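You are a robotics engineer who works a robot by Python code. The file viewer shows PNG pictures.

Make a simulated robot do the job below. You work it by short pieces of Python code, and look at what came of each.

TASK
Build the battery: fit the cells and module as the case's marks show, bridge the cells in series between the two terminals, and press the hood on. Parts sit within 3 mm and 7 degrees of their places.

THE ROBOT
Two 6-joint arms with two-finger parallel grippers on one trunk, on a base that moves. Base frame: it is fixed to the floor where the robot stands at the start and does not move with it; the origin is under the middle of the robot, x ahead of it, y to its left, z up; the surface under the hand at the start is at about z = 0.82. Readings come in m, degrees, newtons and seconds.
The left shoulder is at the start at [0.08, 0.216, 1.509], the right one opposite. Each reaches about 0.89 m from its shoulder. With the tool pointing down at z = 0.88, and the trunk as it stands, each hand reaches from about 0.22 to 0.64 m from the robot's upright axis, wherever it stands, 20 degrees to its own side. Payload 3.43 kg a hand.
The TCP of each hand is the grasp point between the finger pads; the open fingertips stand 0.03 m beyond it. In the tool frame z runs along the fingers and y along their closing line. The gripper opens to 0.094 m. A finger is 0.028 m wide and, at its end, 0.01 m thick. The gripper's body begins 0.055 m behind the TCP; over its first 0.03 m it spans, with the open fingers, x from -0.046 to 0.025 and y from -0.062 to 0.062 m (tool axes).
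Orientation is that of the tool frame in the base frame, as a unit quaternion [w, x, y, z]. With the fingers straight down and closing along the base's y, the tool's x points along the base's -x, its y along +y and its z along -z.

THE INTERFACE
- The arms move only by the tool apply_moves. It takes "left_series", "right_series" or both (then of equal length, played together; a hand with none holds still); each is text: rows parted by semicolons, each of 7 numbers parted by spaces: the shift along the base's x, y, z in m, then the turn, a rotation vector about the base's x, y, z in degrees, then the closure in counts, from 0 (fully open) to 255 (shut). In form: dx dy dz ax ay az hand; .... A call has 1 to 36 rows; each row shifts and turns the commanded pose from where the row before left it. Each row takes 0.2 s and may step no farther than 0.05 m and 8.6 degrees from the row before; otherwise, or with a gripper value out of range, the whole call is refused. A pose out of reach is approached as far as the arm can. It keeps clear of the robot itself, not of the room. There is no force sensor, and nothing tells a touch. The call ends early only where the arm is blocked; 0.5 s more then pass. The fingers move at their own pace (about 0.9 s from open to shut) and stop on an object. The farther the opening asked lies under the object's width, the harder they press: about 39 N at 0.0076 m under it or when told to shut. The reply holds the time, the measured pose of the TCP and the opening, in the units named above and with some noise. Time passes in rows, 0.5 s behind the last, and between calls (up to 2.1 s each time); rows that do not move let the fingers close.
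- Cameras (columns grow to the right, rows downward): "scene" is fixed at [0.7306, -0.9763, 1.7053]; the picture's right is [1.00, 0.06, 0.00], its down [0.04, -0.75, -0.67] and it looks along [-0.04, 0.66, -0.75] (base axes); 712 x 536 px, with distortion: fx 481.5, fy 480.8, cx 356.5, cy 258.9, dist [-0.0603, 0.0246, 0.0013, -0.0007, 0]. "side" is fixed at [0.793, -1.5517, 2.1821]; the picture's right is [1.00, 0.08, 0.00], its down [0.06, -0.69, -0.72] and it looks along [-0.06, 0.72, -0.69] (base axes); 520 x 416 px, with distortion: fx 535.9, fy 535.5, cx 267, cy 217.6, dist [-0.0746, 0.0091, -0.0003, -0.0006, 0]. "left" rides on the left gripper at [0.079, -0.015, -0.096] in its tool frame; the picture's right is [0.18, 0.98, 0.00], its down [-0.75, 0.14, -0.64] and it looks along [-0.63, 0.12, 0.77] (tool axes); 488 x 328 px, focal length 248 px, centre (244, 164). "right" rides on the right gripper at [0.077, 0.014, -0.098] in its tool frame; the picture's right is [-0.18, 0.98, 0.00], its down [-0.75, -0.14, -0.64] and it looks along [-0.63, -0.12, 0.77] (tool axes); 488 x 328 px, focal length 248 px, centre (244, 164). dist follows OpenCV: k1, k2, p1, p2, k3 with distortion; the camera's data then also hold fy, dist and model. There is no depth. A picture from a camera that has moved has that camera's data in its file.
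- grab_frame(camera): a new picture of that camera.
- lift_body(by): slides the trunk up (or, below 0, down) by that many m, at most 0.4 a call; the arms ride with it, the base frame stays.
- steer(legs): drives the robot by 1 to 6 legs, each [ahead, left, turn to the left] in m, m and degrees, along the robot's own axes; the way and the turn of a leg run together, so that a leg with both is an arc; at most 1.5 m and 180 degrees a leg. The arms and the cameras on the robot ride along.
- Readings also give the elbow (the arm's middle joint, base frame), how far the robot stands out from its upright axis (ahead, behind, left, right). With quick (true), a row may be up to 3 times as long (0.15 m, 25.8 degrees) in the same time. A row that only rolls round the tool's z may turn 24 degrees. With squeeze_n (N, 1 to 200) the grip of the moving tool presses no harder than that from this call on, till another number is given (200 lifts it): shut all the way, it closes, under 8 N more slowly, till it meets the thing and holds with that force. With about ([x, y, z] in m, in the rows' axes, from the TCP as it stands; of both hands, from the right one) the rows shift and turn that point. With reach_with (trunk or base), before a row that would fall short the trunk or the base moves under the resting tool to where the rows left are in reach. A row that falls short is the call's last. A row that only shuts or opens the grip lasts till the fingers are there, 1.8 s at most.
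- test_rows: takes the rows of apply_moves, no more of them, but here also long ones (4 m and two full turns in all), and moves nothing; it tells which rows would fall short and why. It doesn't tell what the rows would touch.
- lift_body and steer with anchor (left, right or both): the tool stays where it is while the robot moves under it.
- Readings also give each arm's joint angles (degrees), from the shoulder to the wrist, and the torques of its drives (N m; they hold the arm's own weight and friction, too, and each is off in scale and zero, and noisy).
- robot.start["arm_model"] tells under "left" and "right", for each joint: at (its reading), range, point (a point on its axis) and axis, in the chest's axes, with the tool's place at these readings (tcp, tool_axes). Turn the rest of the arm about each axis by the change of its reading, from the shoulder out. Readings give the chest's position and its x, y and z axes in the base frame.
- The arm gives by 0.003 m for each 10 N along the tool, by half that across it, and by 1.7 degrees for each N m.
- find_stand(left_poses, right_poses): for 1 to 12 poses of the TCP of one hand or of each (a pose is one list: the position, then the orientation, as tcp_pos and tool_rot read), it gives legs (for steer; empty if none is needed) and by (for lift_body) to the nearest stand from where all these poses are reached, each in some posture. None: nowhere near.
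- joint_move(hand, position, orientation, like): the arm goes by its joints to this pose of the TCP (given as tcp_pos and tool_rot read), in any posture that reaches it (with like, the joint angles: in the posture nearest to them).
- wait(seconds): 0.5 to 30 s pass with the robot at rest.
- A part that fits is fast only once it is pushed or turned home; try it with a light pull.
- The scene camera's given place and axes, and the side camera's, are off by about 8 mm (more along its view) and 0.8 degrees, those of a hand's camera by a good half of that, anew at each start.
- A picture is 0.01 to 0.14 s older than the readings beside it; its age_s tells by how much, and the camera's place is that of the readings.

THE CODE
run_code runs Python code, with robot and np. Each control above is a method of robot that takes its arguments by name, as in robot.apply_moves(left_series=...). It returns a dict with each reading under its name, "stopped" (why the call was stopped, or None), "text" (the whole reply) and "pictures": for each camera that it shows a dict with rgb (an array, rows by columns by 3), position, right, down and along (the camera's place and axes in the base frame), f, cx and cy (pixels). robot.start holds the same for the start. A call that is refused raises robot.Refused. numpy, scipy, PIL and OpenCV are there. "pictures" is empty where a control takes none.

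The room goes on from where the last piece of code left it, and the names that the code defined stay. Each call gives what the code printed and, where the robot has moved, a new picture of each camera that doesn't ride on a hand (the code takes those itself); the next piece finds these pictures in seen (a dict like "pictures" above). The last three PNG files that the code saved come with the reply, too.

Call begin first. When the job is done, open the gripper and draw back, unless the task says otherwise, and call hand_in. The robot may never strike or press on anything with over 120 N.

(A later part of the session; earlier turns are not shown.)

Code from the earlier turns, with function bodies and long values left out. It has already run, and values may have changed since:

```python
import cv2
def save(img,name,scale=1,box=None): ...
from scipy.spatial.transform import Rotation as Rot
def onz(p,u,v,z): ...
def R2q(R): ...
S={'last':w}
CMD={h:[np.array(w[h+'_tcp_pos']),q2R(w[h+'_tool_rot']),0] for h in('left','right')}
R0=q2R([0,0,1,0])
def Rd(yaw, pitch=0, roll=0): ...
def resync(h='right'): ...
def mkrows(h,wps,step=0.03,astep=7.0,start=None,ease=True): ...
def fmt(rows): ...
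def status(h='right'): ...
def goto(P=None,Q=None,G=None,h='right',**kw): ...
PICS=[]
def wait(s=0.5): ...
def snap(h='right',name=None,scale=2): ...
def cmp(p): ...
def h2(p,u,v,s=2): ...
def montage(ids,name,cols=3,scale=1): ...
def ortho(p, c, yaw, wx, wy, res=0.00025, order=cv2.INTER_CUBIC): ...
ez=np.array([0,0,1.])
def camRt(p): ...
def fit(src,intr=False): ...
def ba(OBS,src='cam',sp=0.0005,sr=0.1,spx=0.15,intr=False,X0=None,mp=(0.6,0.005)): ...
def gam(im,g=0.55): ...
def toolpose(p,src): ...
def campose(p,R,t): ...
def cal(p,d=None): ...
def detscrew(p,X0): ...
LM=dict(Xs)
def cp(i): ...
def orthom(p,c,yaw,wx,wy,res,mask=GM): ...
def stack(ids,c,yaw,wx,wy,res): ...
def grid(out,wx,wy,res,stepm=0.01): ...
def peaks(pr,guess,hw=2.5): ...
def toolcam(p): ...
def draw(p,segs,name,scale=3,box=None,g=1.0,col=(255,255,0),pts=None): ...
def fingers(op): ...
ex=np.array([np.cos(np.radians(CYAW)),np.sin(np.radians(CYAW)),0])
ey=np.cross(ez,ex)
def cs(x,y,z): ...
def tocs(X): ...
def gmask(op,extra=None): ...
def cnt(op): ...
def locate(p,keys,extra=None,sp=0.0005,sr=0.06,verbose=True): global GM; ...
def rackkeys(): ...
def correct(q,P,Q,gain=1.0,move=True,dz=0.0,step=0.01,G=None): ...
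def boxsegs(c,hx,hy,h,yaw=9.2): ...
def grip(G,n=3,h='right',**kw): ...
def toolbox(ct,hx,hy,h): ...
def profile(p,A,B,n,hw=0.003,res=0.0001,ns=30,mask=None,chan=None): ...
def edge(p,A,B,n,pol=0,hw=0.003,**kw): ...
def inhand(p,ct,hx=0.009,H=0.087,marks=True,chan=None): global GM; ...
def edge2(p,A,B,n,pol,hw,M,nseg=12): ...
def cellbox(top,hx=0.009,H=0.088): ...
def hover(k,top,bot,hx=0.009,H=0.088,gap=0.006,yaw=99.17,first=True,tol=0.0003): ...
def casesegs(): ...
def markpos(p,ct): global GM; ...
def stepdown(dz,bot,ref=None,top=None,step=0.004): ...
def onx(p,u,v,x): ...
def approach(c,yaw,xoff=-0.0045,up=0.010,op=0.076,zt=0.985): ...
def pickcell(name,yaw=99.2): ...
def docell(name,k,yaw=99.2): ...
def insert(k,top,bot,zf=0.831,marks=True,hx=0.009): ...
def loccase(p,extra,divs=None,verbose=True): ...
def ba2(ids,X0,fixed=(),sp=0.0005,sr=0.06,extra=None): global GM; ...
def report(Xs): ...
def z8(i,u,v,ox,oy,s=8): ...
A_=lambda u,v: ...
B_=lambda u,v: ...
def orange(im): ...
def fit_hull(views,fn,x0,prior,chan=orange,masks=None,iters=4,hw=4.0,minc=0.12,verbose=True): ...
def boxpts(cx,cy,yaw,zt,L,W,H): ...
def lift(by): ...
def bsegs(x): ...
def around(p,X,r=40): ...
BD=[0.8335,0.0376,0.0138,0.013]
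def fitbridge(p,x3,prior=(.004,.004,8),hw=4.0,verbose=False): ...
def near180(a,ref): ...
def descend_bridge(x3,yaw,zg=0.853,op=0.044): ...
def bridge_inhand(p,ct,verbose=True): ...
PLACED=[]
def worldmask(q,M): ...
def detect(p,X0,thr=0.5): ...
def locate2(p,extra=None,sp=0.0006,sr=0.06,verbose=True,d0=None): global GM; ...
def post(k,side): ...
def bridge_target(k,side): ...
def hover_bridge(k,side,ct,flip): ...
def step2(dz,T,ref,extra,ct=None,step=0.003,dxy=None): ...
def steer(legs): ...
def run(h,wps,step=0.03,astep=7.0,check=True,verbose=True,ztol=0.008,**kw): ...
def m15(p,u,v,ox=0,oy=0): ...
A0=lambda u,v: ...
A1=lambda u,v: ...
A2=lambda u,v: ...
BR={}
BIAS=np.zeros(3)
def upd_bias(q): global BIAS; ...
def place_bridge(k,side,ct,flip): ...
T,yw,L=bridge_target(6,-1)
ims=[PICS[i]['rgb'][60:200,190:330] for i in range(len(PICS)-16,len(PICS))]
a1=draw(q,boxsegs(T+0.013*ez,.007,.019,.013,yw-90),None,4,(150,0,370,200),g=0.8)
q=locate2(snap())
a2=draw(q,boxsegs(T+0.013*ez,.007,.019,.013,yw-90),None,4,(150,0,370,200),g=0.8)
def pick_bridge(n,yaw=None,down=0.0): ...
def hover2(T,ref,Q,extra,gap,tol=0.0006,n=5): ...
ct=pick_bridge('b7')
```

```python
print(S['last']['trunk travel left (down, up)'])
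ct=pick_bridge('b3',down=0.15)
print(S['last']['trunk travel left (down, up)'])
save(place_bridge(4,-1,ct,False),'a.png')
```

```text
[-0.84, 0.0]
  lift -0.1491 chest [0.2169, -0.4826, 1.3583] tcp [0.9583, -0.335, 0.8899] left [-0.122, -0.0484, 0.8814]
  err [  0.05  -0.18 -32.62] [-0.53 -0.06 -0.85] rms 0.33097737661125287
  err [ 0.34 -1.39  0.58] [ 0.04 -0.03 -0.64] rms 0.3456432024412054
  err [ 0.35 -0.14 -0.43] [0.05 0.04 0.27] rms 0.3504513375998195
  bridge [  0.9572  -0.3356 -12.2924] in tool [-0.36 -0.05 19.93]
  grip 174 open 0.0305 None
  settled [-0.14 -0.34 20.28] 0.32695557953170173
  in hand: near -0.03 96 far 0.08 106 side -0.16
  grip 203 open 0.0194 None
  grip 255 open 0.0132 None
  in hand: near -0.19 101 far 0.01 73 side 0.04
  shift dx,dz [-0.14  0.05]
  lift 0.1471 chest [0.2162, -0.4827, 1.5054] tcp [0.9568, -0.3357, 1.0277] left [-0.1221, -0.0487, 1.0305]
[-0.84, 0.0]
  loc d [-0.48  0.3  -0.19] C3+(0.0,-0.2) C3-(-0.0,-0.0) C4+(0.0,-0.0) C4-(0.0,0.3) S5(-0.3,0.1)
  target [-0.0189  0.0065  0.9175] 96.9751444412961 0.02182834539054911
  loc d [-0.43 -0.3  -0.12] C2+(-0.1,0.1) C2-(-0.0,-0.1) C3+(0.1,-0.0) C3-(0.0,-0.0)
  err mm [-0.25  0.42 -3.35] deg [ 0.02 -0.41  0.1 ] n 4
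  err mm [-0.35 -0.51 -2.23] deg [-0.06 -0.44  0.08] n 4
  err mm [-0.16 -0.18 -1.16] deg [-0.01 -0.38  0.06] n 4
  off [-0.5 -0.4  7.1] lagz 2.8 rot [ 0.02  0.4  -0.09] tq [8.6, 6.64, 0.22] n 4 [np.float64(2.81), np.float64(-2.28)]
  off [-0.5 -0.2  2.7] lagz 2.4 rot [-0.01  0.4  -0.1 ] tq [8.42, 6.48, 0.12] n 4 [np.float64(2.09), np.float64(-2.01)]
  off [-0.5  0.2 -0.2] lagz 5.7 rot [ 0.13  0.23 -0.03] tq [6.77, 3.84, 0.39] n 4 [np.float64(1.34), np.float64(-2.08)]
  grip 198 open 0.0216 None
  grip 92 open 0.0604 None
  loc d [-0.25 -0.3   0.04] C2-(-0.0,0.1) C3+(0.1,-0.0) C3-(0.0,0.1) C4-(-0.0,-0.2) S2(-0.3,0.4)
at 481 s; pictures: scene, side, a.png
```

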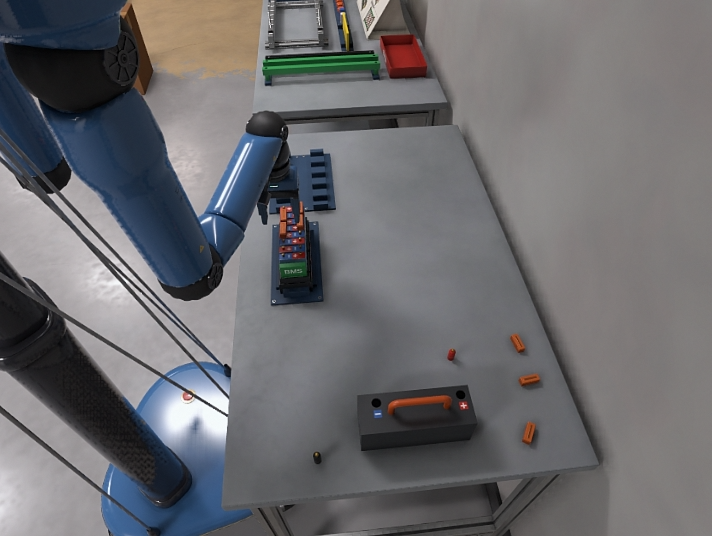

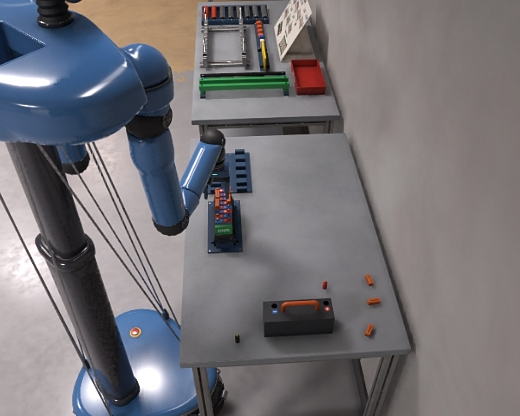

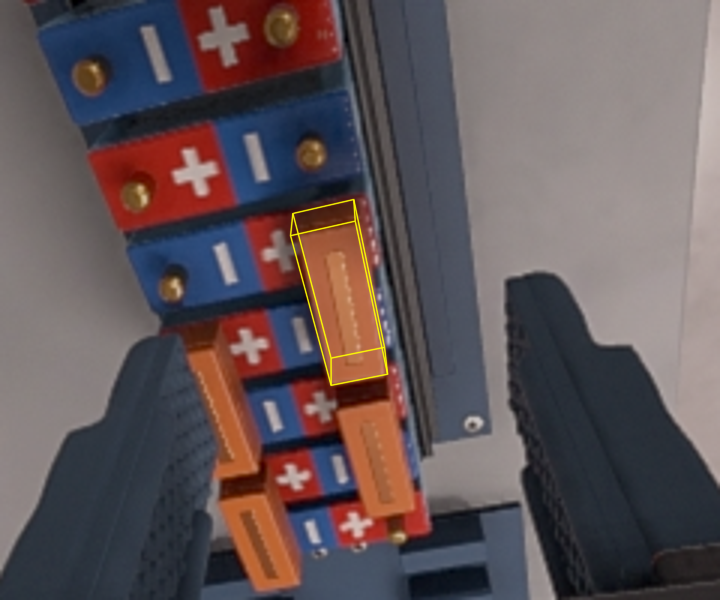

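```python
def lift(by):
    c0=S['last']['chest position'][2]
    w=robot.lift_body(by=by); S['last']=w
    if w['stopped']: print('STOPPED',w['stopped'])
    w=wait(0.5); dz=w['chest position'][2]-c0
    for h in('left','right'): CMD[h][0]=CMD[h][0]+dz*ez
    print('  lift',round(dz,4),'chest',w['chest position'][2],'tcp',w['right_tcp_pos'],'elbow',w['right_elbow'],'left',w['left_tcp_pos'])
_bt=bridge_target
def bridge_target(k,side):
    T,yw,L=_bt(k,side); return T,(yw+99.35)/2,L
CMD['right'][0]=CMD['right'][0]+0.0025*ez; BIAS[2]-=0.0025
ct=pick_bridge('b4',down=0.25)
save(place_bridge(3,1,ct,False),'a.png')
```

```text
lift -0.2481 chest 1.2582 tcp [1.0437, -0.4196, 0.8931] elbow [0.7343, -0.4866, 1.0554] left [-0.1238, -0.0482, 0.7811]
  err [  0.14   0.27 -30.35] [-0.31  0.34 -1.21] rms 0.3161414410497144
  err [-0.73  0.32 -0.49] [-0.14  0.2  -0.91] rms 0.47220440691769505
  bridge [  1.0418  -0.4185 -72.6456] in tool [ 0.51 -0.67 19.99]
  grip 174 open 0.0306 None
  settled [ 0.35 -0.86 21.01] 0.49906137015167046
  in hand: near -0.09 93 far 0.2 104 side -0.57
  grip 203 open 0.0194 None
  grip 255 open 0.0133 None
  in hand: near 0.19 90 far 0.79 82 side 0.3
  shift dx,dz [-0.01  0.72]
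  lift 0.2471 chest 1.5053 tcp [1.0423, -0.4192, 1.1293] elbow [0.73, -0.4829, 1.3002] left [-0.1231, -0.0492, 1.0316]
  loc d [ 0.67  0.22 -0.01] C2-(0.0,-0.0) C3+(-0.0,0.0) C3-(-0.0,-0.0)
  target [ 0.0186 -0.0149  0.9175] 99.0951972526868 0.021254847169058833
  loc d [ 0.14 -0.22 -0.07] C2-(-0.0,0.0)
  err mm [ 0.44  0.41 -4.7 ] deg [ 0.07 -0.33 -0.11] n 1
  err mm [ 0.18  0.32 -2.22] deg [ 0.08 -0.35 -0.12] n 2
  err mm [ 0.22  0.23 -0.24] deg [ 0.05 -0.33 -0.13] n 1
  off [0.8 0.1 6.7] lagz 1.9 rot [-0.15  0.41  0.14] tq [8.79, 6.6, 0.15] n 2 [None, np.float64(-1.13)]
  off [0.9 0.4 3.2] lagz 2.4 rot [-0.08  0.34  0.06] tq [8.47, 6.63, 0.19] n 3 [np.float64(2.37), np.float64(-2.7)]
  off [ 0.8 -0.5  0.6] lagz 6.5 rot [-0.1   0.14  0.15] tq [5.71, 3.31, 0.49] n 3 [np.float64(0.45), np.float64(-1.68)]
  grip 198 open 0.0214 None
  grip 92 open 0.0606 None
  loc d [ 0.31  0.49 -0.05] C2+(-0.2,-0.0) C2-(0.0,-0.1) C3-(0.2,0.2) S3(-0.4,-0.2)
at 516 s; pictures: scene, side, a.png
```

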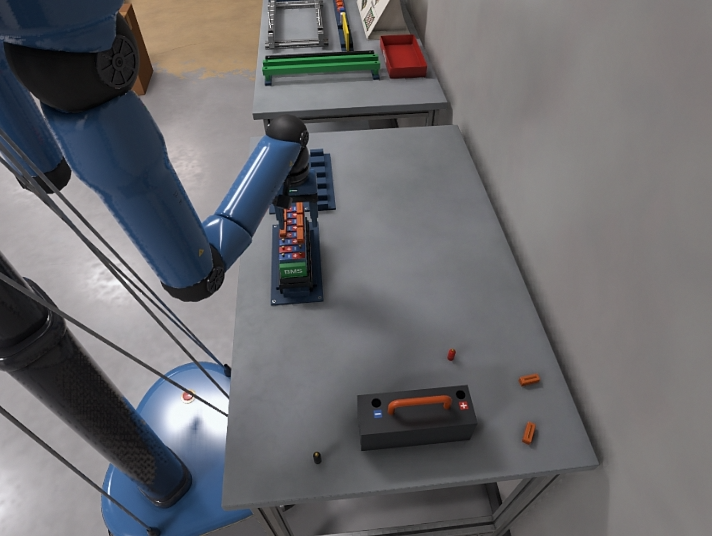

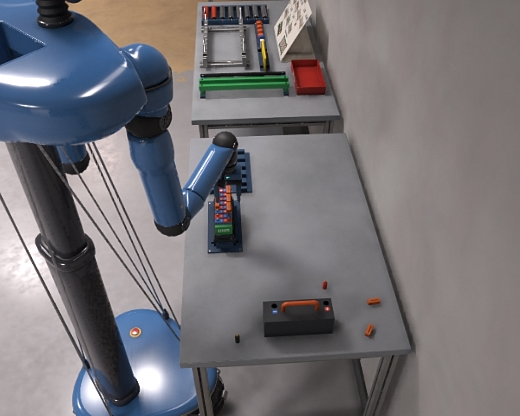

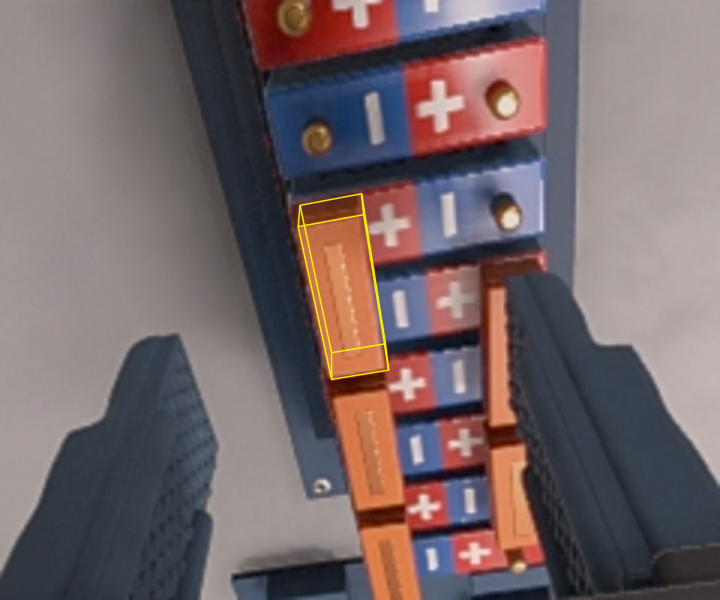

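```python
_lift=lift
def lift(by):
    _lift(by)
    if by>0 and S['last']['trunk travel left (down, up)'][1]<0.005: CMD['right'][0]=CMD['right'][0]+0.0025*ez
CMD['right'][0]=CMD['right'][0]+0.0022*ez; BIAS[2]=0
ct=pick_bridge('b5',down=0.25)
save(place_bridge(2,-1,ct,False),'a.png')
```

```text
lift -0.2438 chest 1.2608 tcp [1.0537, -0.5042, 0.8924] elbow [0.7345, -0.5284, 1.0547] left [-0.1235, -0.05, 0.7808]
  err [  0.26   0.67 -26.09] [-0.37  0.08  0.96] rms 0.314400227040754
  err [ 0.46 -0.88 -0.5 ] [-0.36  0.03 -0.52] rms 0.4103472607687616
  err [ 0.89  0.13 -1.41] [-0.39  0.08 -0.18] rms 0.4771583765001253
  bridge [ 1.0519 -0.5043 14.9723] in tool [ 0.68  0.07 18.67]
  grip 174 open 0.0305 None
  settled [ 0.89 -0.05 18.97] 0.5491582965416363
  in hand: near -0.05 93 far 0.5 77 side -0.19
  grip 203 open 0.0191 None
  grip 255 open 0.0134 None
  in hand: near -0.15 102 far 0.43 60 side 0.09
  shift dx,dz [-0.08 -0.  ]
  lift 0.2452 chest 1.506 tcp [1.0553, -0.5058, 1.1271] elbow [0.7369, -0.5281, 1.3001] left [-0.1232, -0.048, 1.0302]
  loc d [-0.38  0.72  0.02] C1+(0.0,-0.1) C1-(-0.0,-0.1) C2+(0.0,-0.0) C2-(-0.0,0.2)
  target [-0.0194 -0.0371  0.9175] 99.30797105658542 0.022903290931557515
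  loc d [ 0.04 -0.35 -0.13] C1+(0.0,0.0) C1-(-0.0,-0.0)
  err mm [ 0.38  1.45 -2.39] deg [-0.27 -0.31  0.11] n 2
  err mm [ 0.4  -0.03 -1.62] deg [-0.21 -0.34  0.14] n 2
  off [-0.7  0.   7. ] lagz -0.3 rot [ 0.2   0.43 -0.15] tq [6.82, 6.19, 0.22] n 2 [np.float64(1.14), np.float64(-1.21)]
  off [0.2 0.3 2.9] lagz -0.4 rot [ 0.2   0.4  -0.13] tq [6.41, 6.61, 0.18] n 2 [np.float64(2.66), np.float64(-1.47)]
  off [0.5 0.4 0.1] lagz 3.2 rot [ 0.19  0.25 -0.17] tq [3.86, 3.1, 0.23] n 2 [np.float64(1.84), np.float64(-1.62)]
  grip 198 open 0.0214 None
  grip 92 open 0.0604 None
  loc d [ 0.39 -0.22 -0.27] C1+(0.0,-0.1) C1-(0.0,-0.0) C2-(-0.1,0.1) S2(-0.3,0.2)
at 550 s; pictures: scene, side, a.png
```

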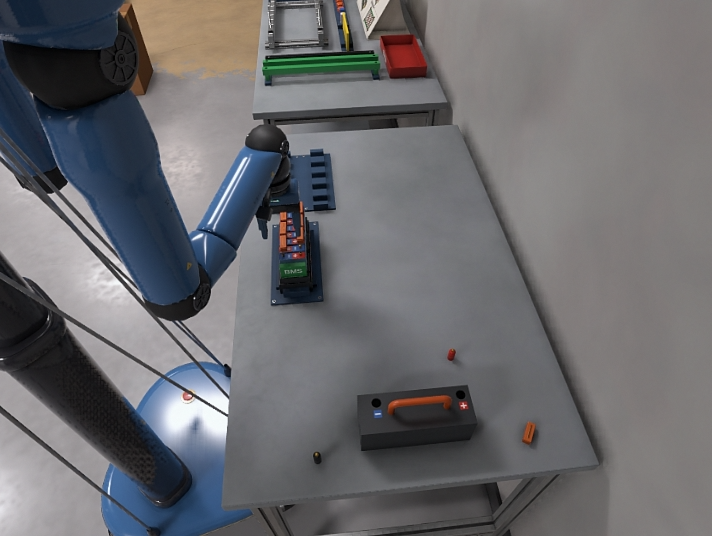

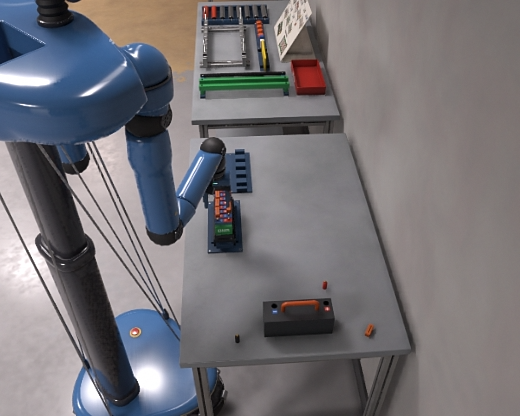

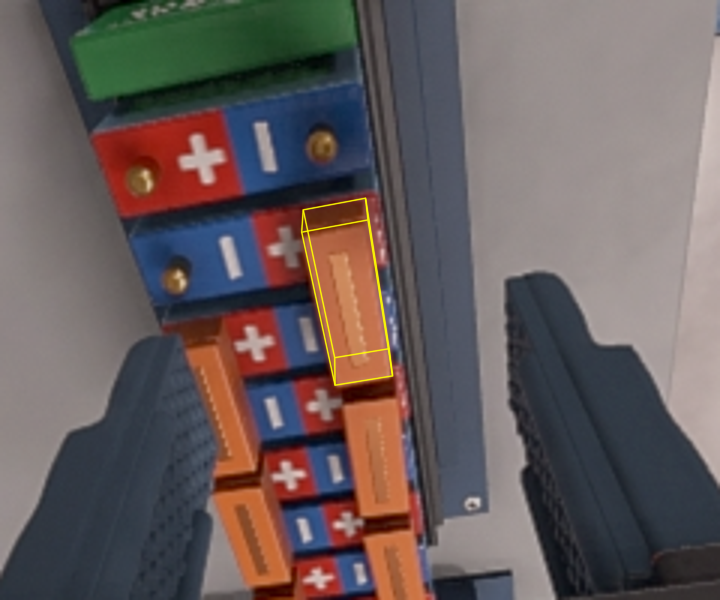

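```python
ct=pick_bridge('b6',down=0.23)
save(place_bridge(1,1,ct,False),'a.png')
```

```text
lift -0.2271 chest 1.2806 tcp [1.0342, -0.6159, 0.8884] elbow [0.7174, -0.5801, 1.052] left [-0.1229, -0.0495, 0.8011]
  err [ -0.85  -1.22 -28.35] [-0.19 -0.24 -0.36] rms 0.3369250668376126
  err [ 0.05  0.49 -0.22] [-0.15 -0.18 -0.57] rms 0.4197534122431526
  bridge [ 1.0329 -0.6148 66.6673] in tool [-0.45  0.06 19.72]
  grip 174 open 0.0305 None
  settled [-0.79 -0.27 19.56] 0.4840516835200005
  in hand: near -0.1 102 far 0.3 98 side -0.07
  grip 203 open 0.0195 None
  grip 255 open 0.0136 None
  in hand: near 0.2 96 far 1.0 89 side 0.23
  shift dx,dz [-0.06  0.91]
  lift 0.2269 chest 1.5075 tcp [1.0326, -0.6159, 1.1084] elbow [0.7187, -0.5804, 1.2769] left [-0.1249, -0.049, 1.0317]
  loc d [ 0.06 -0.37 -0.13] C1+(-0.0,0.0) C1-(0.0,0.0)
  target [ 0.0186 -0.0593  0.9175] 99.26973182503497 0.02169861877217285
  loc d [-0.39  1.12  0.55] C1-(0.0,-0.1)
  err mm [-1.01  0.66 -2.51] deg [ 0.05 -0.56  0.1 ] n 1
no landmarks
  err mm [ 0.49 -0.02  0.1 ] deg [0.13 0.03 0.05] n 0
Traceback (most recent call last):
  File "code62", line 3, in <module>
    save(place_bridge(1,1,ct,False),'a.png')
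         ~~~~~~~~~~~~^^^^^^^^^^^^^^
  File "code56", line 32, in place_bridge
    assert len(q['obs'])>=1
           ^^^^^^^^^^^^^^^^
AssertionError
at 576 s; pictures: scene, side
```

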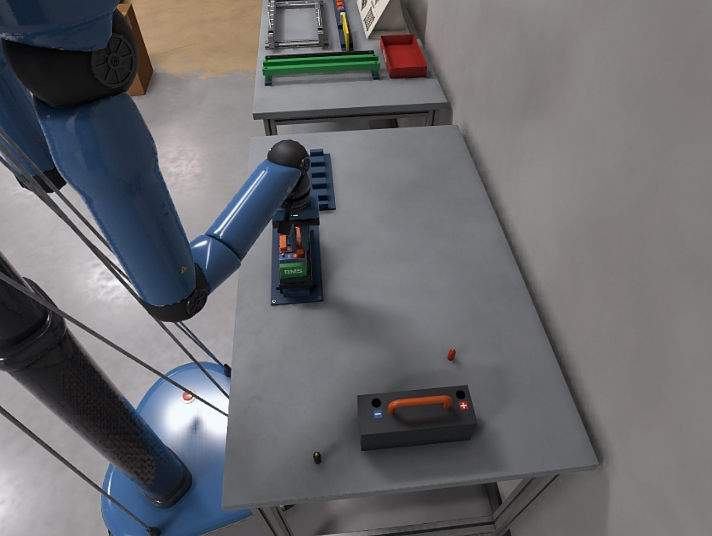

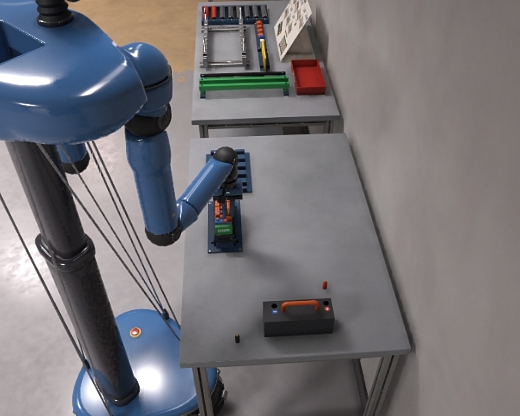

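```python
T,yw,L=bridge_target(1,1); Q=Rd(yw); ref=np.array([ct[0],0.0002,ct[2]+BD[3]]); extra=[]
_gm=gmask
def gmask(op,extra=None): return cv2.erode(_gm(op,extra),np.ones((9,9),np.uint8))
q=locate2(snap(),extra); b=q['tp']+q['tR'].apply(ref)-T; print(np.round([b@ex*1000,b@ey*1000,b[2]*1000],1))
draw(q,[[post(k,s_),post(k,s_)+0.01*ez] for k in range(1,3) for s_ in(-1,1)]+boxsegs((LM['C1+']+LM['C1-'])/2,.029,.009,0.001),'a.png',5,(150,0,370,200),g=0.8)
```

```text
loc d [ 0.75 -0.4  -0.3 ] C1-(-0.0,0.0)
[ 0.2 -0.5 13.1]
at 576 s; pictures: a.png
```

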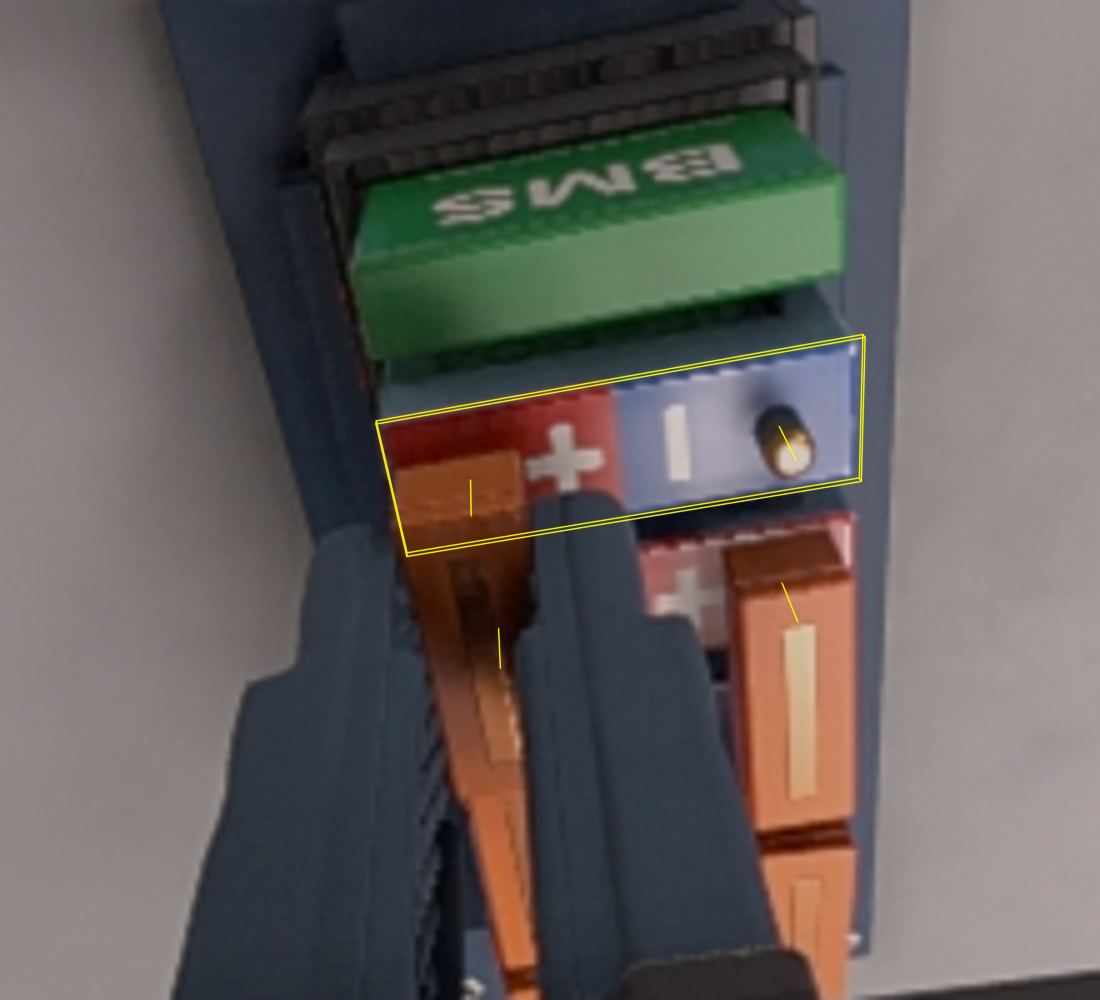

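```python
q,b,lag=step2(0.006,T,ref,extra,ct,dxy=0.0003*ey)
assert b[2]<0.009
q,b,lag=step2(0.004,T,ref,extra,ct,dxy=-np.r_[b[:2],0]*0.5)
q,b,lag=step2(b[2]+0.0035,T,ref,extra,ct)
assert b[2]<0.0015
goto(CMD['right'][0]+0.002*ez,verbose=False)
grip(cnt(0.021),3); goto(CMD['right'][0]+0.038*ez,step=0.012,verbose=False)
grip(cnt(0.07),2); gmask=_gm
PLACED.append((T+0.013*ez,0.0075,0.0195,0.013))
q=locate2(snap())
draw(q,boxsegs(T+0.013*ez,.007,.019,.013,9.3),'a.png',3,(130,0,370,200),g=0.8)
BK=np.array([0.6428,-0.6853,0.82])
goto(cs(0.03,-0.25,1.0),Rd(40),verbose=False); goto(np.r_[BK[:2],1.0],Rd(-20),verbose=False)
TV=[]
for P,Q in [(np.r_[BK[:2],0.91],Rd(-20)),(np.r_[BK[:2],0.90],Rd(-80)),(np.r_[BK[:2],0.90],Rd(-140)),(np.r_[BK[:2],0.90],Rd(-50)),(np.r_[BK[:2]+[-0.02,0],0.895],Rd(10))]:
    try:
        goto(P,Q,cnt(0.06),verbose=False); wait(); p=snap(); TV.append(p['id'])
    except RuntimeError as e: print('skip',P,str(e)[:300])
montage([draw(cp(i),[],None,6,around(cp(i),BK+0.015*ez),g=0.6) for i in TV],'b.png',3)
```

```text
off [0.9 0.7 7.9] lagz -2.3 rot [-0.11  0.39 -0.13] tq [6.4, 6.37, 0.33] n 1 [np.float64(-0.78), np.float64(-0.55)]
  off [0.2 0.1 4.4] lagz -1.8 rot [-0.16  0.4  -0.13] tq [6.86, 6.58, 0.27] n 1 [np.float64(2.62), np.float64(-1.46)]
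  off [0.4 0.7 1. ] lagz 2.7 rot [ 0.01  0.25 -0.12] tq [4.63, 3.3, 0.58] n 1 [np.float64(1.6), np.float64(-1.76)]
  grip 198 open 0.0214 None
  grip 65 open 0.0701 None
  loc d [ 0.14 -0.18  0.21] C1-(0.0,0.0) S3(-1.4,-1.5)
Traceback (most recent call last):
  File "code64", line 14, in <module>
    goto(cs(0.03,-0.25,1.0),Rd(40),verbose=False); goto(np.r_[BK[:2],1.0],Rd(-20),verbose=False)
    ~~~~^^^^^^^^^^^^^^^^^^^^^^^^^^^^^^^^^^^^^^^^^
  File "code4", line 45, in goto
    def goto(P=None,Q=None,G=None,h='right',**kw): return run(h,[(P,Q,G)],**kw)
                                                          ~~~^^^^^^^^^^^^^^^^^^
  File "code54", line 9, in run
    if t['text'].strip()!='every row is in reach': raise RuntimeError('TEST '+t['text'])
                                                   ^^^^^^^^^^^^^^^^^^^^^^^^^^^^^^^^^^^^^
RuntimeError: TEST right hand would fall short: row 9, 10 (row 9: the arm would meet the robot's body; short by 0.005 m and 2.0 degrees; no clear posture reaches the last pose from here; it does with the base -0.071 m ahead and 0.071 to the left; it does with the tool turned by [-12.0, -10.0, 0.0] degrees about the base axes; with reach_with the robot looks for a place from which the rows are in reach)
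at 584 s; pictures: scene, side, a.png
```

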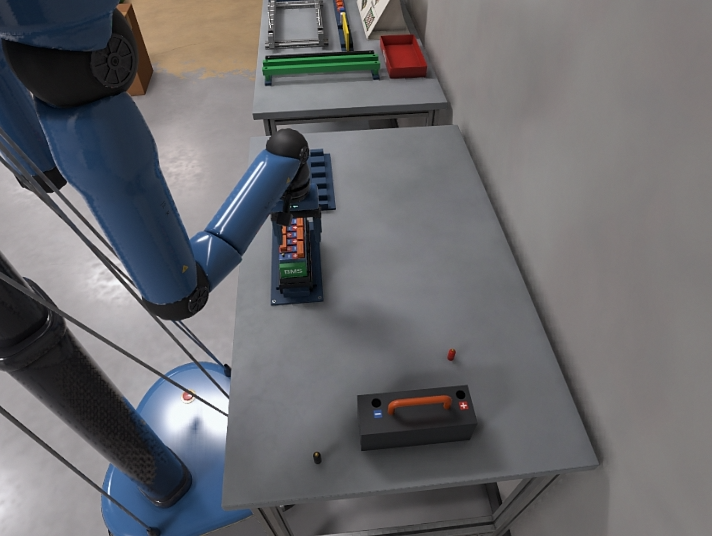

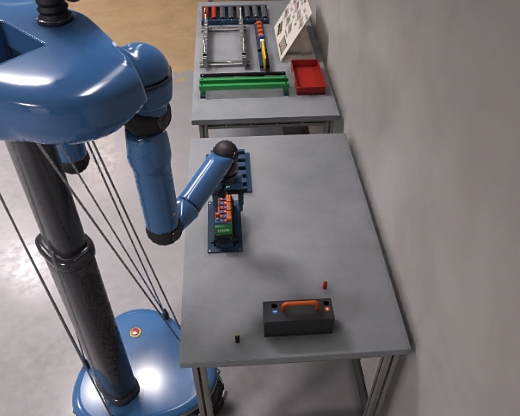

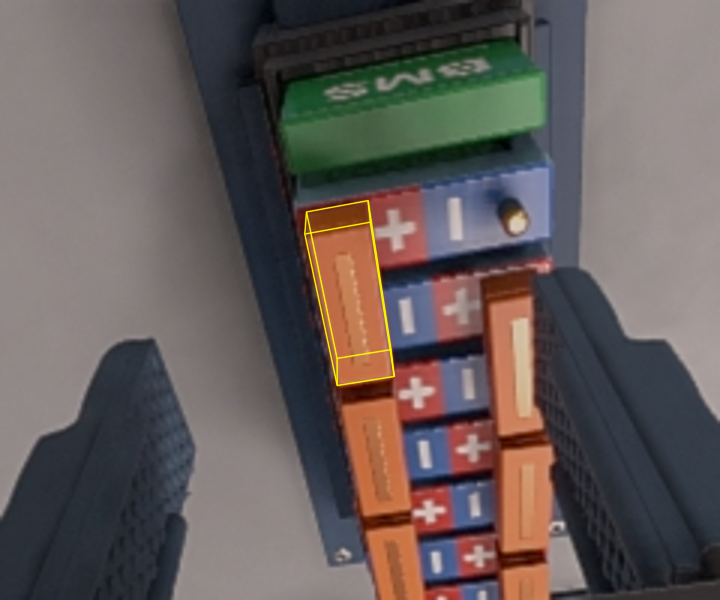

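```python
RD=np.array([0.8988,-0.457,0.82])
goto(cs(0.03,-0.04,1.0),verbose=False); goto(cs(0.2,-0.2,1.0),Rd(60),verbose=False); goto(np.r_[RD[:2],1.0],Rd(60),verbose=False)
TV=[]
for P,Q in [(np.r_[RD[:2],0.90],Rd(90)),(np.r_[RD[:2],0.90],Rd(150)),(np.r_[RD[:2],0.895],Rd(70)),(np.r_[RD[:2]+[-0.03,0],0.895],Rd(9)),(np.r_[RD[:2],0.895],Rd(-70)),(np.r_[RD[:2]+[-0.03,0],0.885],Rd(9,-25))]:
    try:
        goto(P,Q,cnt(0.06),verbose=False); wait(); p=snap(); TV.append(p['id'])
    except RuntimeError as e: print('skip',P,str(e)[:300])
montage([draw(cp(i),[],None,8,around(cp(i),RD+0.015*ez,30),g=0.7) for i in TV],'b.png',3)
```

```text
at 607 s; pictures: scene, side, b.png
```

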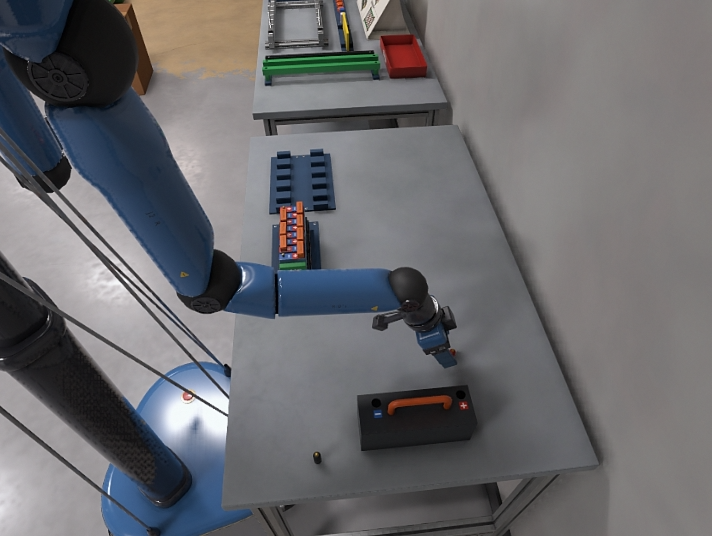

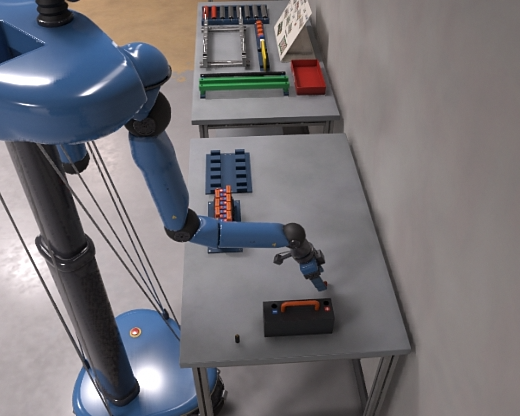

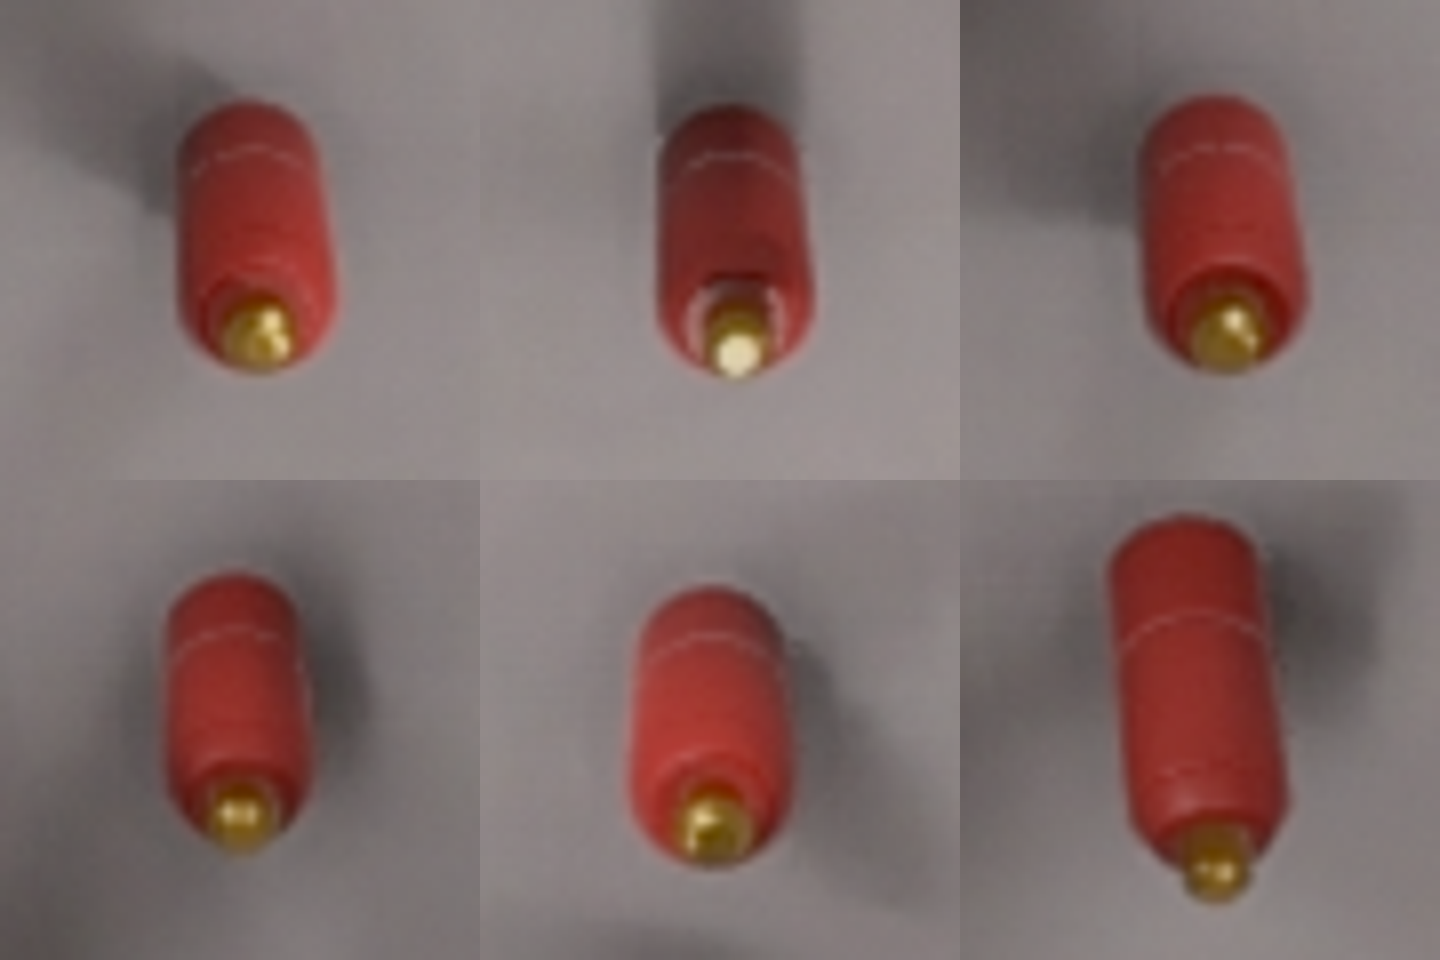

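```python
ang=np.linspace(0,2*np.pi,16,endpoint=False); circ=np.c_[np.cos(ang),np.sin(ang),0*ang]
def termpts(cx,cy,z0,r,h1,h2,r2,sg=1):
    c=np.array([cx,cy,z0]); return np.r_[c+circ*r,c+circ*r+sg*h1*ez,c+circ*r2+sg*h2*ez]
vs=[cp(i) for i in TV]; ms=[gmask(p['opening']) for p in vs]
xt,_=fit_hull(vs,lambda x:termpts(*x),[0.8988,-0.457,0.8202,0.007,0.024,0.032,0.0025],np.array([.003,.003,.0005,.002,.004,.004,.001]),masks=ms,minc=0.08,iters=6); print(xt*1000)
def tsegs(P): return [np.r_[P[k*16:k*16+16],P[k*16:k*16+1]] for k in range(3)]
montage([draw(p,tsegs(termpts(*xt)),None,8,around(p,RD+0.015*ez,30),g=0.7) for p in vs],'b.png',3)
```

```text
hull fit n 535 rms 0.4
[ 897.5592 -457.683   819.6094    6.3984   26.5848   32.8642    1.4522]
at 607 s; pictures: b.png
```

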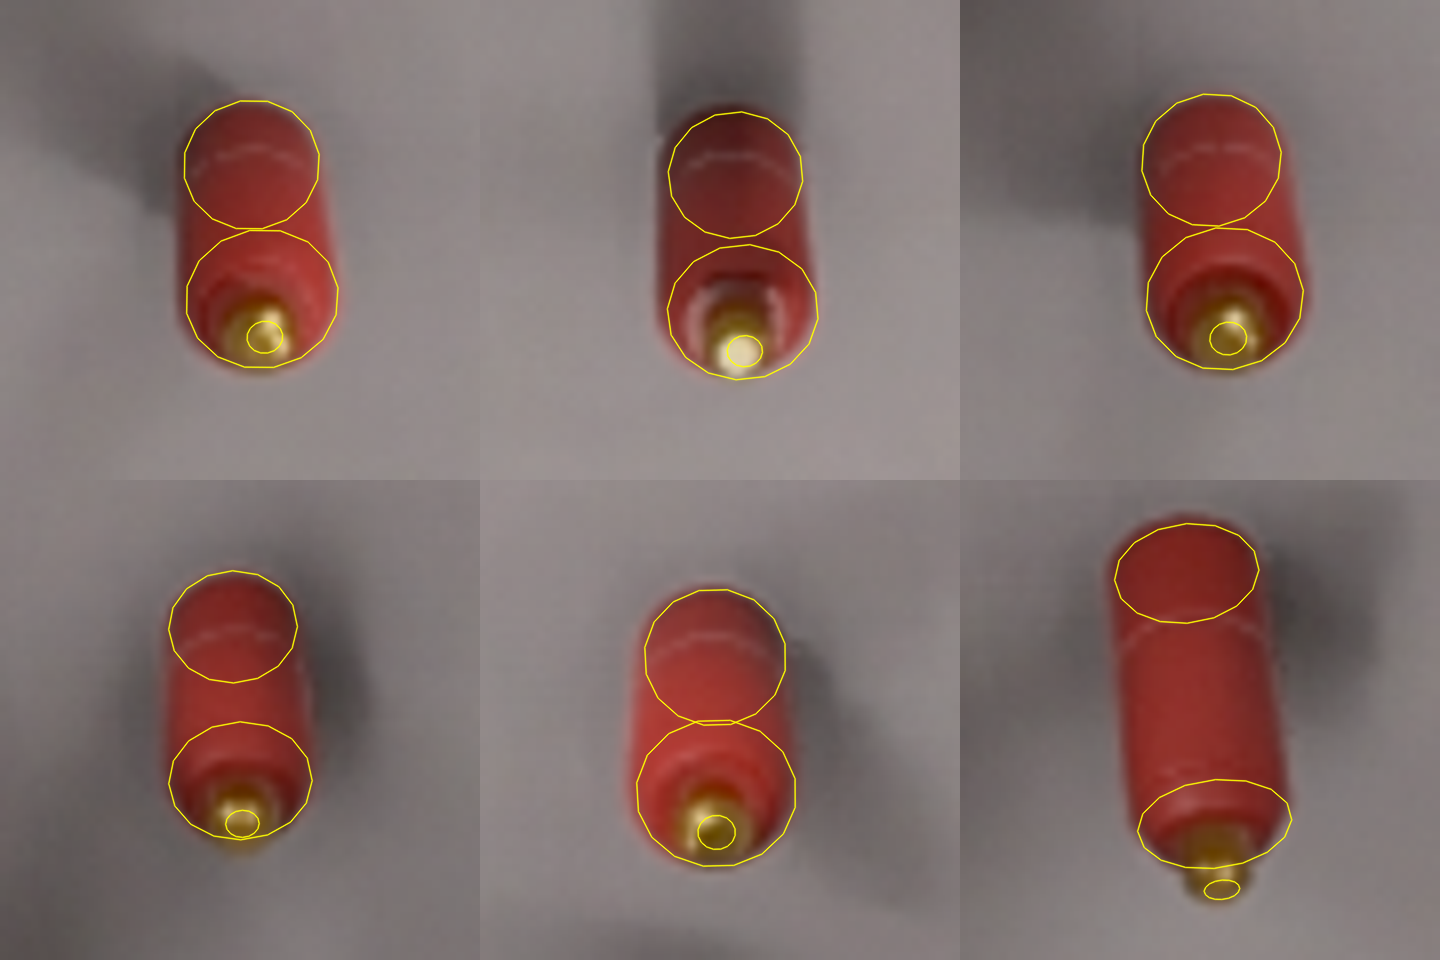

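```python
TD=[0.8198,0.0066,0.026,0.034,0.002]
def dark(im): return -np.log(im.astype(np.float32).mean(2)+10)*0.5
def fitterm(p,xy,chan=orange,minc=0.08):
    q=cal(p); xx,r_=fit_hull([q],lambda y:termpts(*y,*TD),xy,np.array([.004,.004]),masks=[gmask(p['opening'])],verbose=False,chan=chan,minc=minc,iters=5)
    return xx,q,r_
def descend_term(xy,yaw,xoff,zg=0.856,op=0.044,chan=orange,minc=0.08):
    xy=np.array(xy,float); Q=Rd(yaw); off=-Q.apply([xoff,0,0])
    goto(np.r_[xy,0.90]+off-BIAS,Q,cnt(op),verbose=False)
    for z in(zg+0.001,zg,zg,zg):
        xy,q,r_=fitterm(snap(),xy,chan,minc); assert r_ is not None and r_<0.8,r_
        e=np.r_[xy,z]+off-q['tp']; print('  err',(e*1000).round(2),'rms',round(r_,2))
        if z==zg and np.abs(e[:2]).max()<0.0008 and abs(e[2])<0.0015: break
        goto(CMD['right'][0]+e*(0.75 if z==zg else 1),verbose=False,step=0.012)
    grip(cnt(0.028),3)
    xy,q,r_=fitterm(snap(),xy,chan,minc)
    cbt=q['tR'].inv().apply(np.r_[xy,TD[0]]-q['tp']); print('  terminal',xy,'bottom in tool',(cbt*1000).round(2),r_)
    return xy,q,cbt
goto(np.r_[xt[:2]+[-0.03,0],0.92],Rd(9),verbose=False); goto(np.r_[xt[:2],0.92],Rd(40),verbose=False)
xy,q,cbt=descend_term(xt[:2],40,0.004)
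a1=draw(q,tsegs(termpts(*xy,*TD)),None,6,(190,80,310,200))
assert abs(cbt[1])<0.0015
grip(cnt(0.018),2); grip(255,3)
goto(CMD['right'][0]+0.03*ez,step=0.012)
p=snap()
a2=draw(toolcam(p),tsegs(termpts(cbt[0],0.0002,cbt[2],*TD[1:],sg=-1)),None,6,(190,80,310,200))
montage([a1,a2],'a.png',2)
```

```text
err [ -0.42   0.34 -43.06] rms 0.28
  err [-0.93  0.81 -1.33] rms 0.29
  err [-0.26 -0.41  0.14] rms 0.3
  grip 179 open 0.0282 None
  terminal [ 0.8981 -0.4581] bottom in tool [ 4.46 -0.46 35.87] 0.3325705452367447
  grip 206 open 0.0185 None
  grip 255 open 0.0126 None
t 617.2 p [ 0.9011 -0.4544  0.8856] err mm [ 3.2 -3.5 -2.6] rerr [ 0.24  0.33 -0.01] open 0.0126 q [42.6, 21.7, 0.0, 57.6, 0.3, -79.6, -28.8] chest 1.5081
at 617 s; pictures: scene, side, a.png
```

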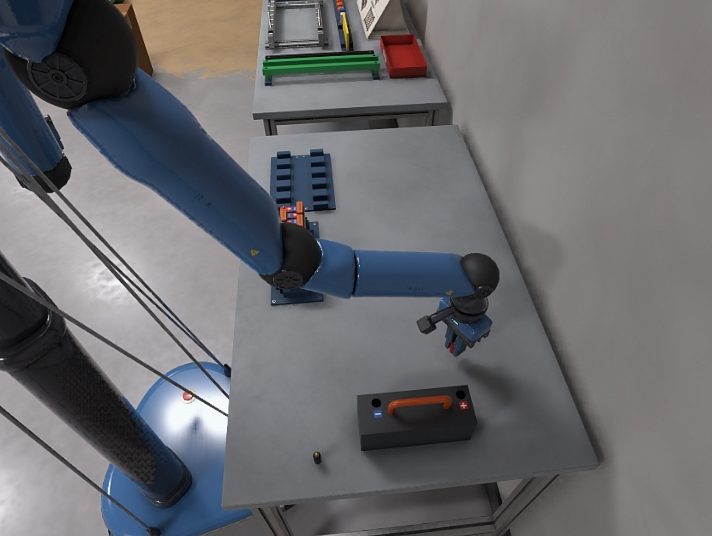

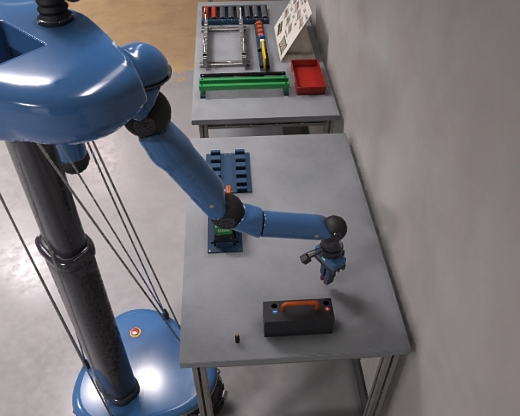

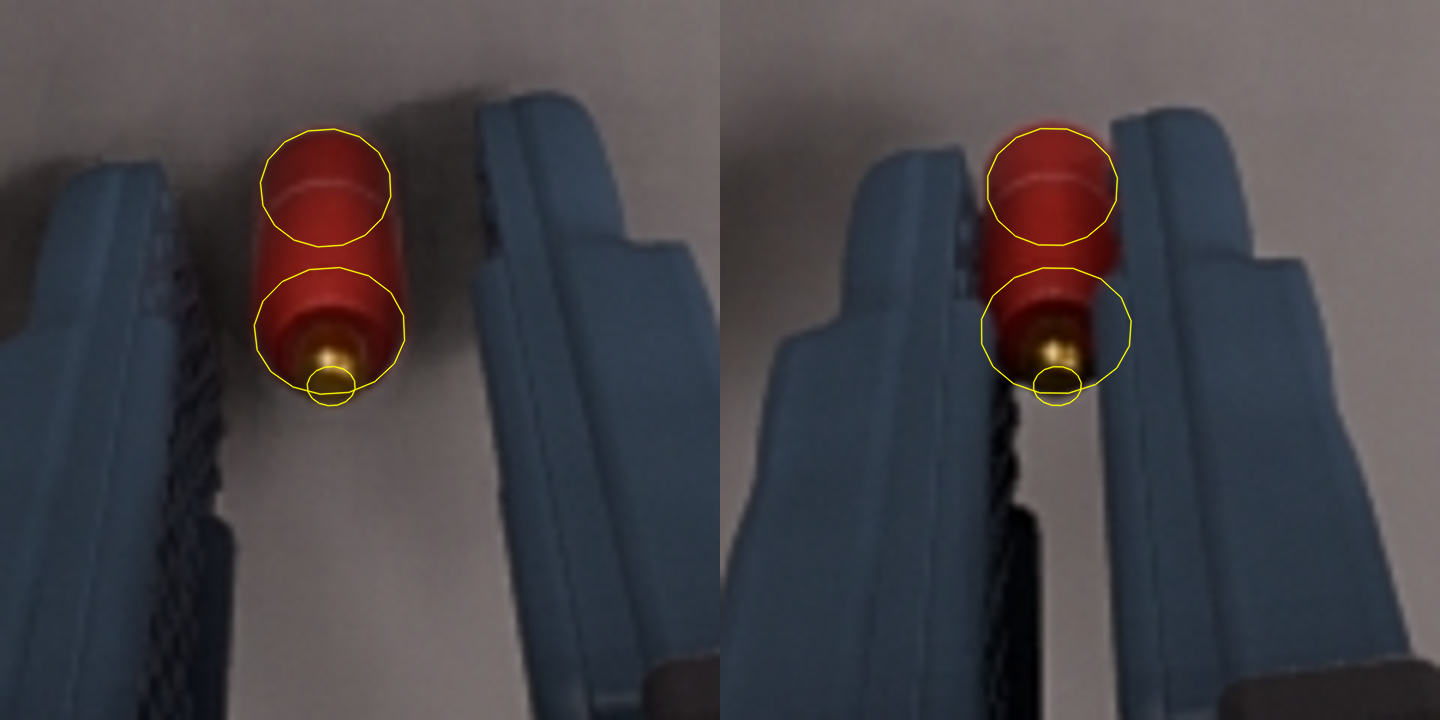

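```python
def hover_term(k,ref,yaw=99.3):
    T=post(k,-1); Q=Rd(yaw); extra=[((ref[0]-0.007,ref[0]+0.007),(-.007,.007),(0,ref[2]))]
    P=T-Q.apply(ref)
    goto([P[0],P[1],1.01],Q,verbose=False); q=locate2(snap(),extra); upd_bias(q); upd_bias(q)
    goto(P+0.0165*ez-BIAS,Q,verbose=False,step=0.012)
    q=hover2(T,ref,Q,extra,0.014,tol=0.0005)
    return q,T,extra
ref=np.array([cbt[0]+0.0002,0.0002,cbt[2]+0.0004])
goto(np.r_[CMD['right'][0][:2],1.01],verbose=False)
goto(cs(0.15,-0.08,1.01),Rd(70),verbose=False)
q,T,extra=hover_term(8,ref)
draw(q,[[post(k,s_),post(k,s_)+0.01*ez] for k in (8,) for s_ in(-1,)]+boxsegs((LM['C8+']+LM['C8-'])/2,.029,.009,0.001),'a.png',5,(150,0,370,200),g=0.7)
```

```text
loc d [-0.55 -0.52 -0.32] C8+(0.1,0.1) S2(-0.5,0.0)
  loc d [ 0.07 -0.12 -0.06] S2(-0.0,0.1)
  err mm [-0.25  1.02 -2.79] deg [ 0.1  -0.26  0.07] n 1
  err mm [ 0.36 -0.18 -1.67] deg [ 0.06 -0.23  0.02] n 1
at 626 s; pictures: scene, side, a.png
```

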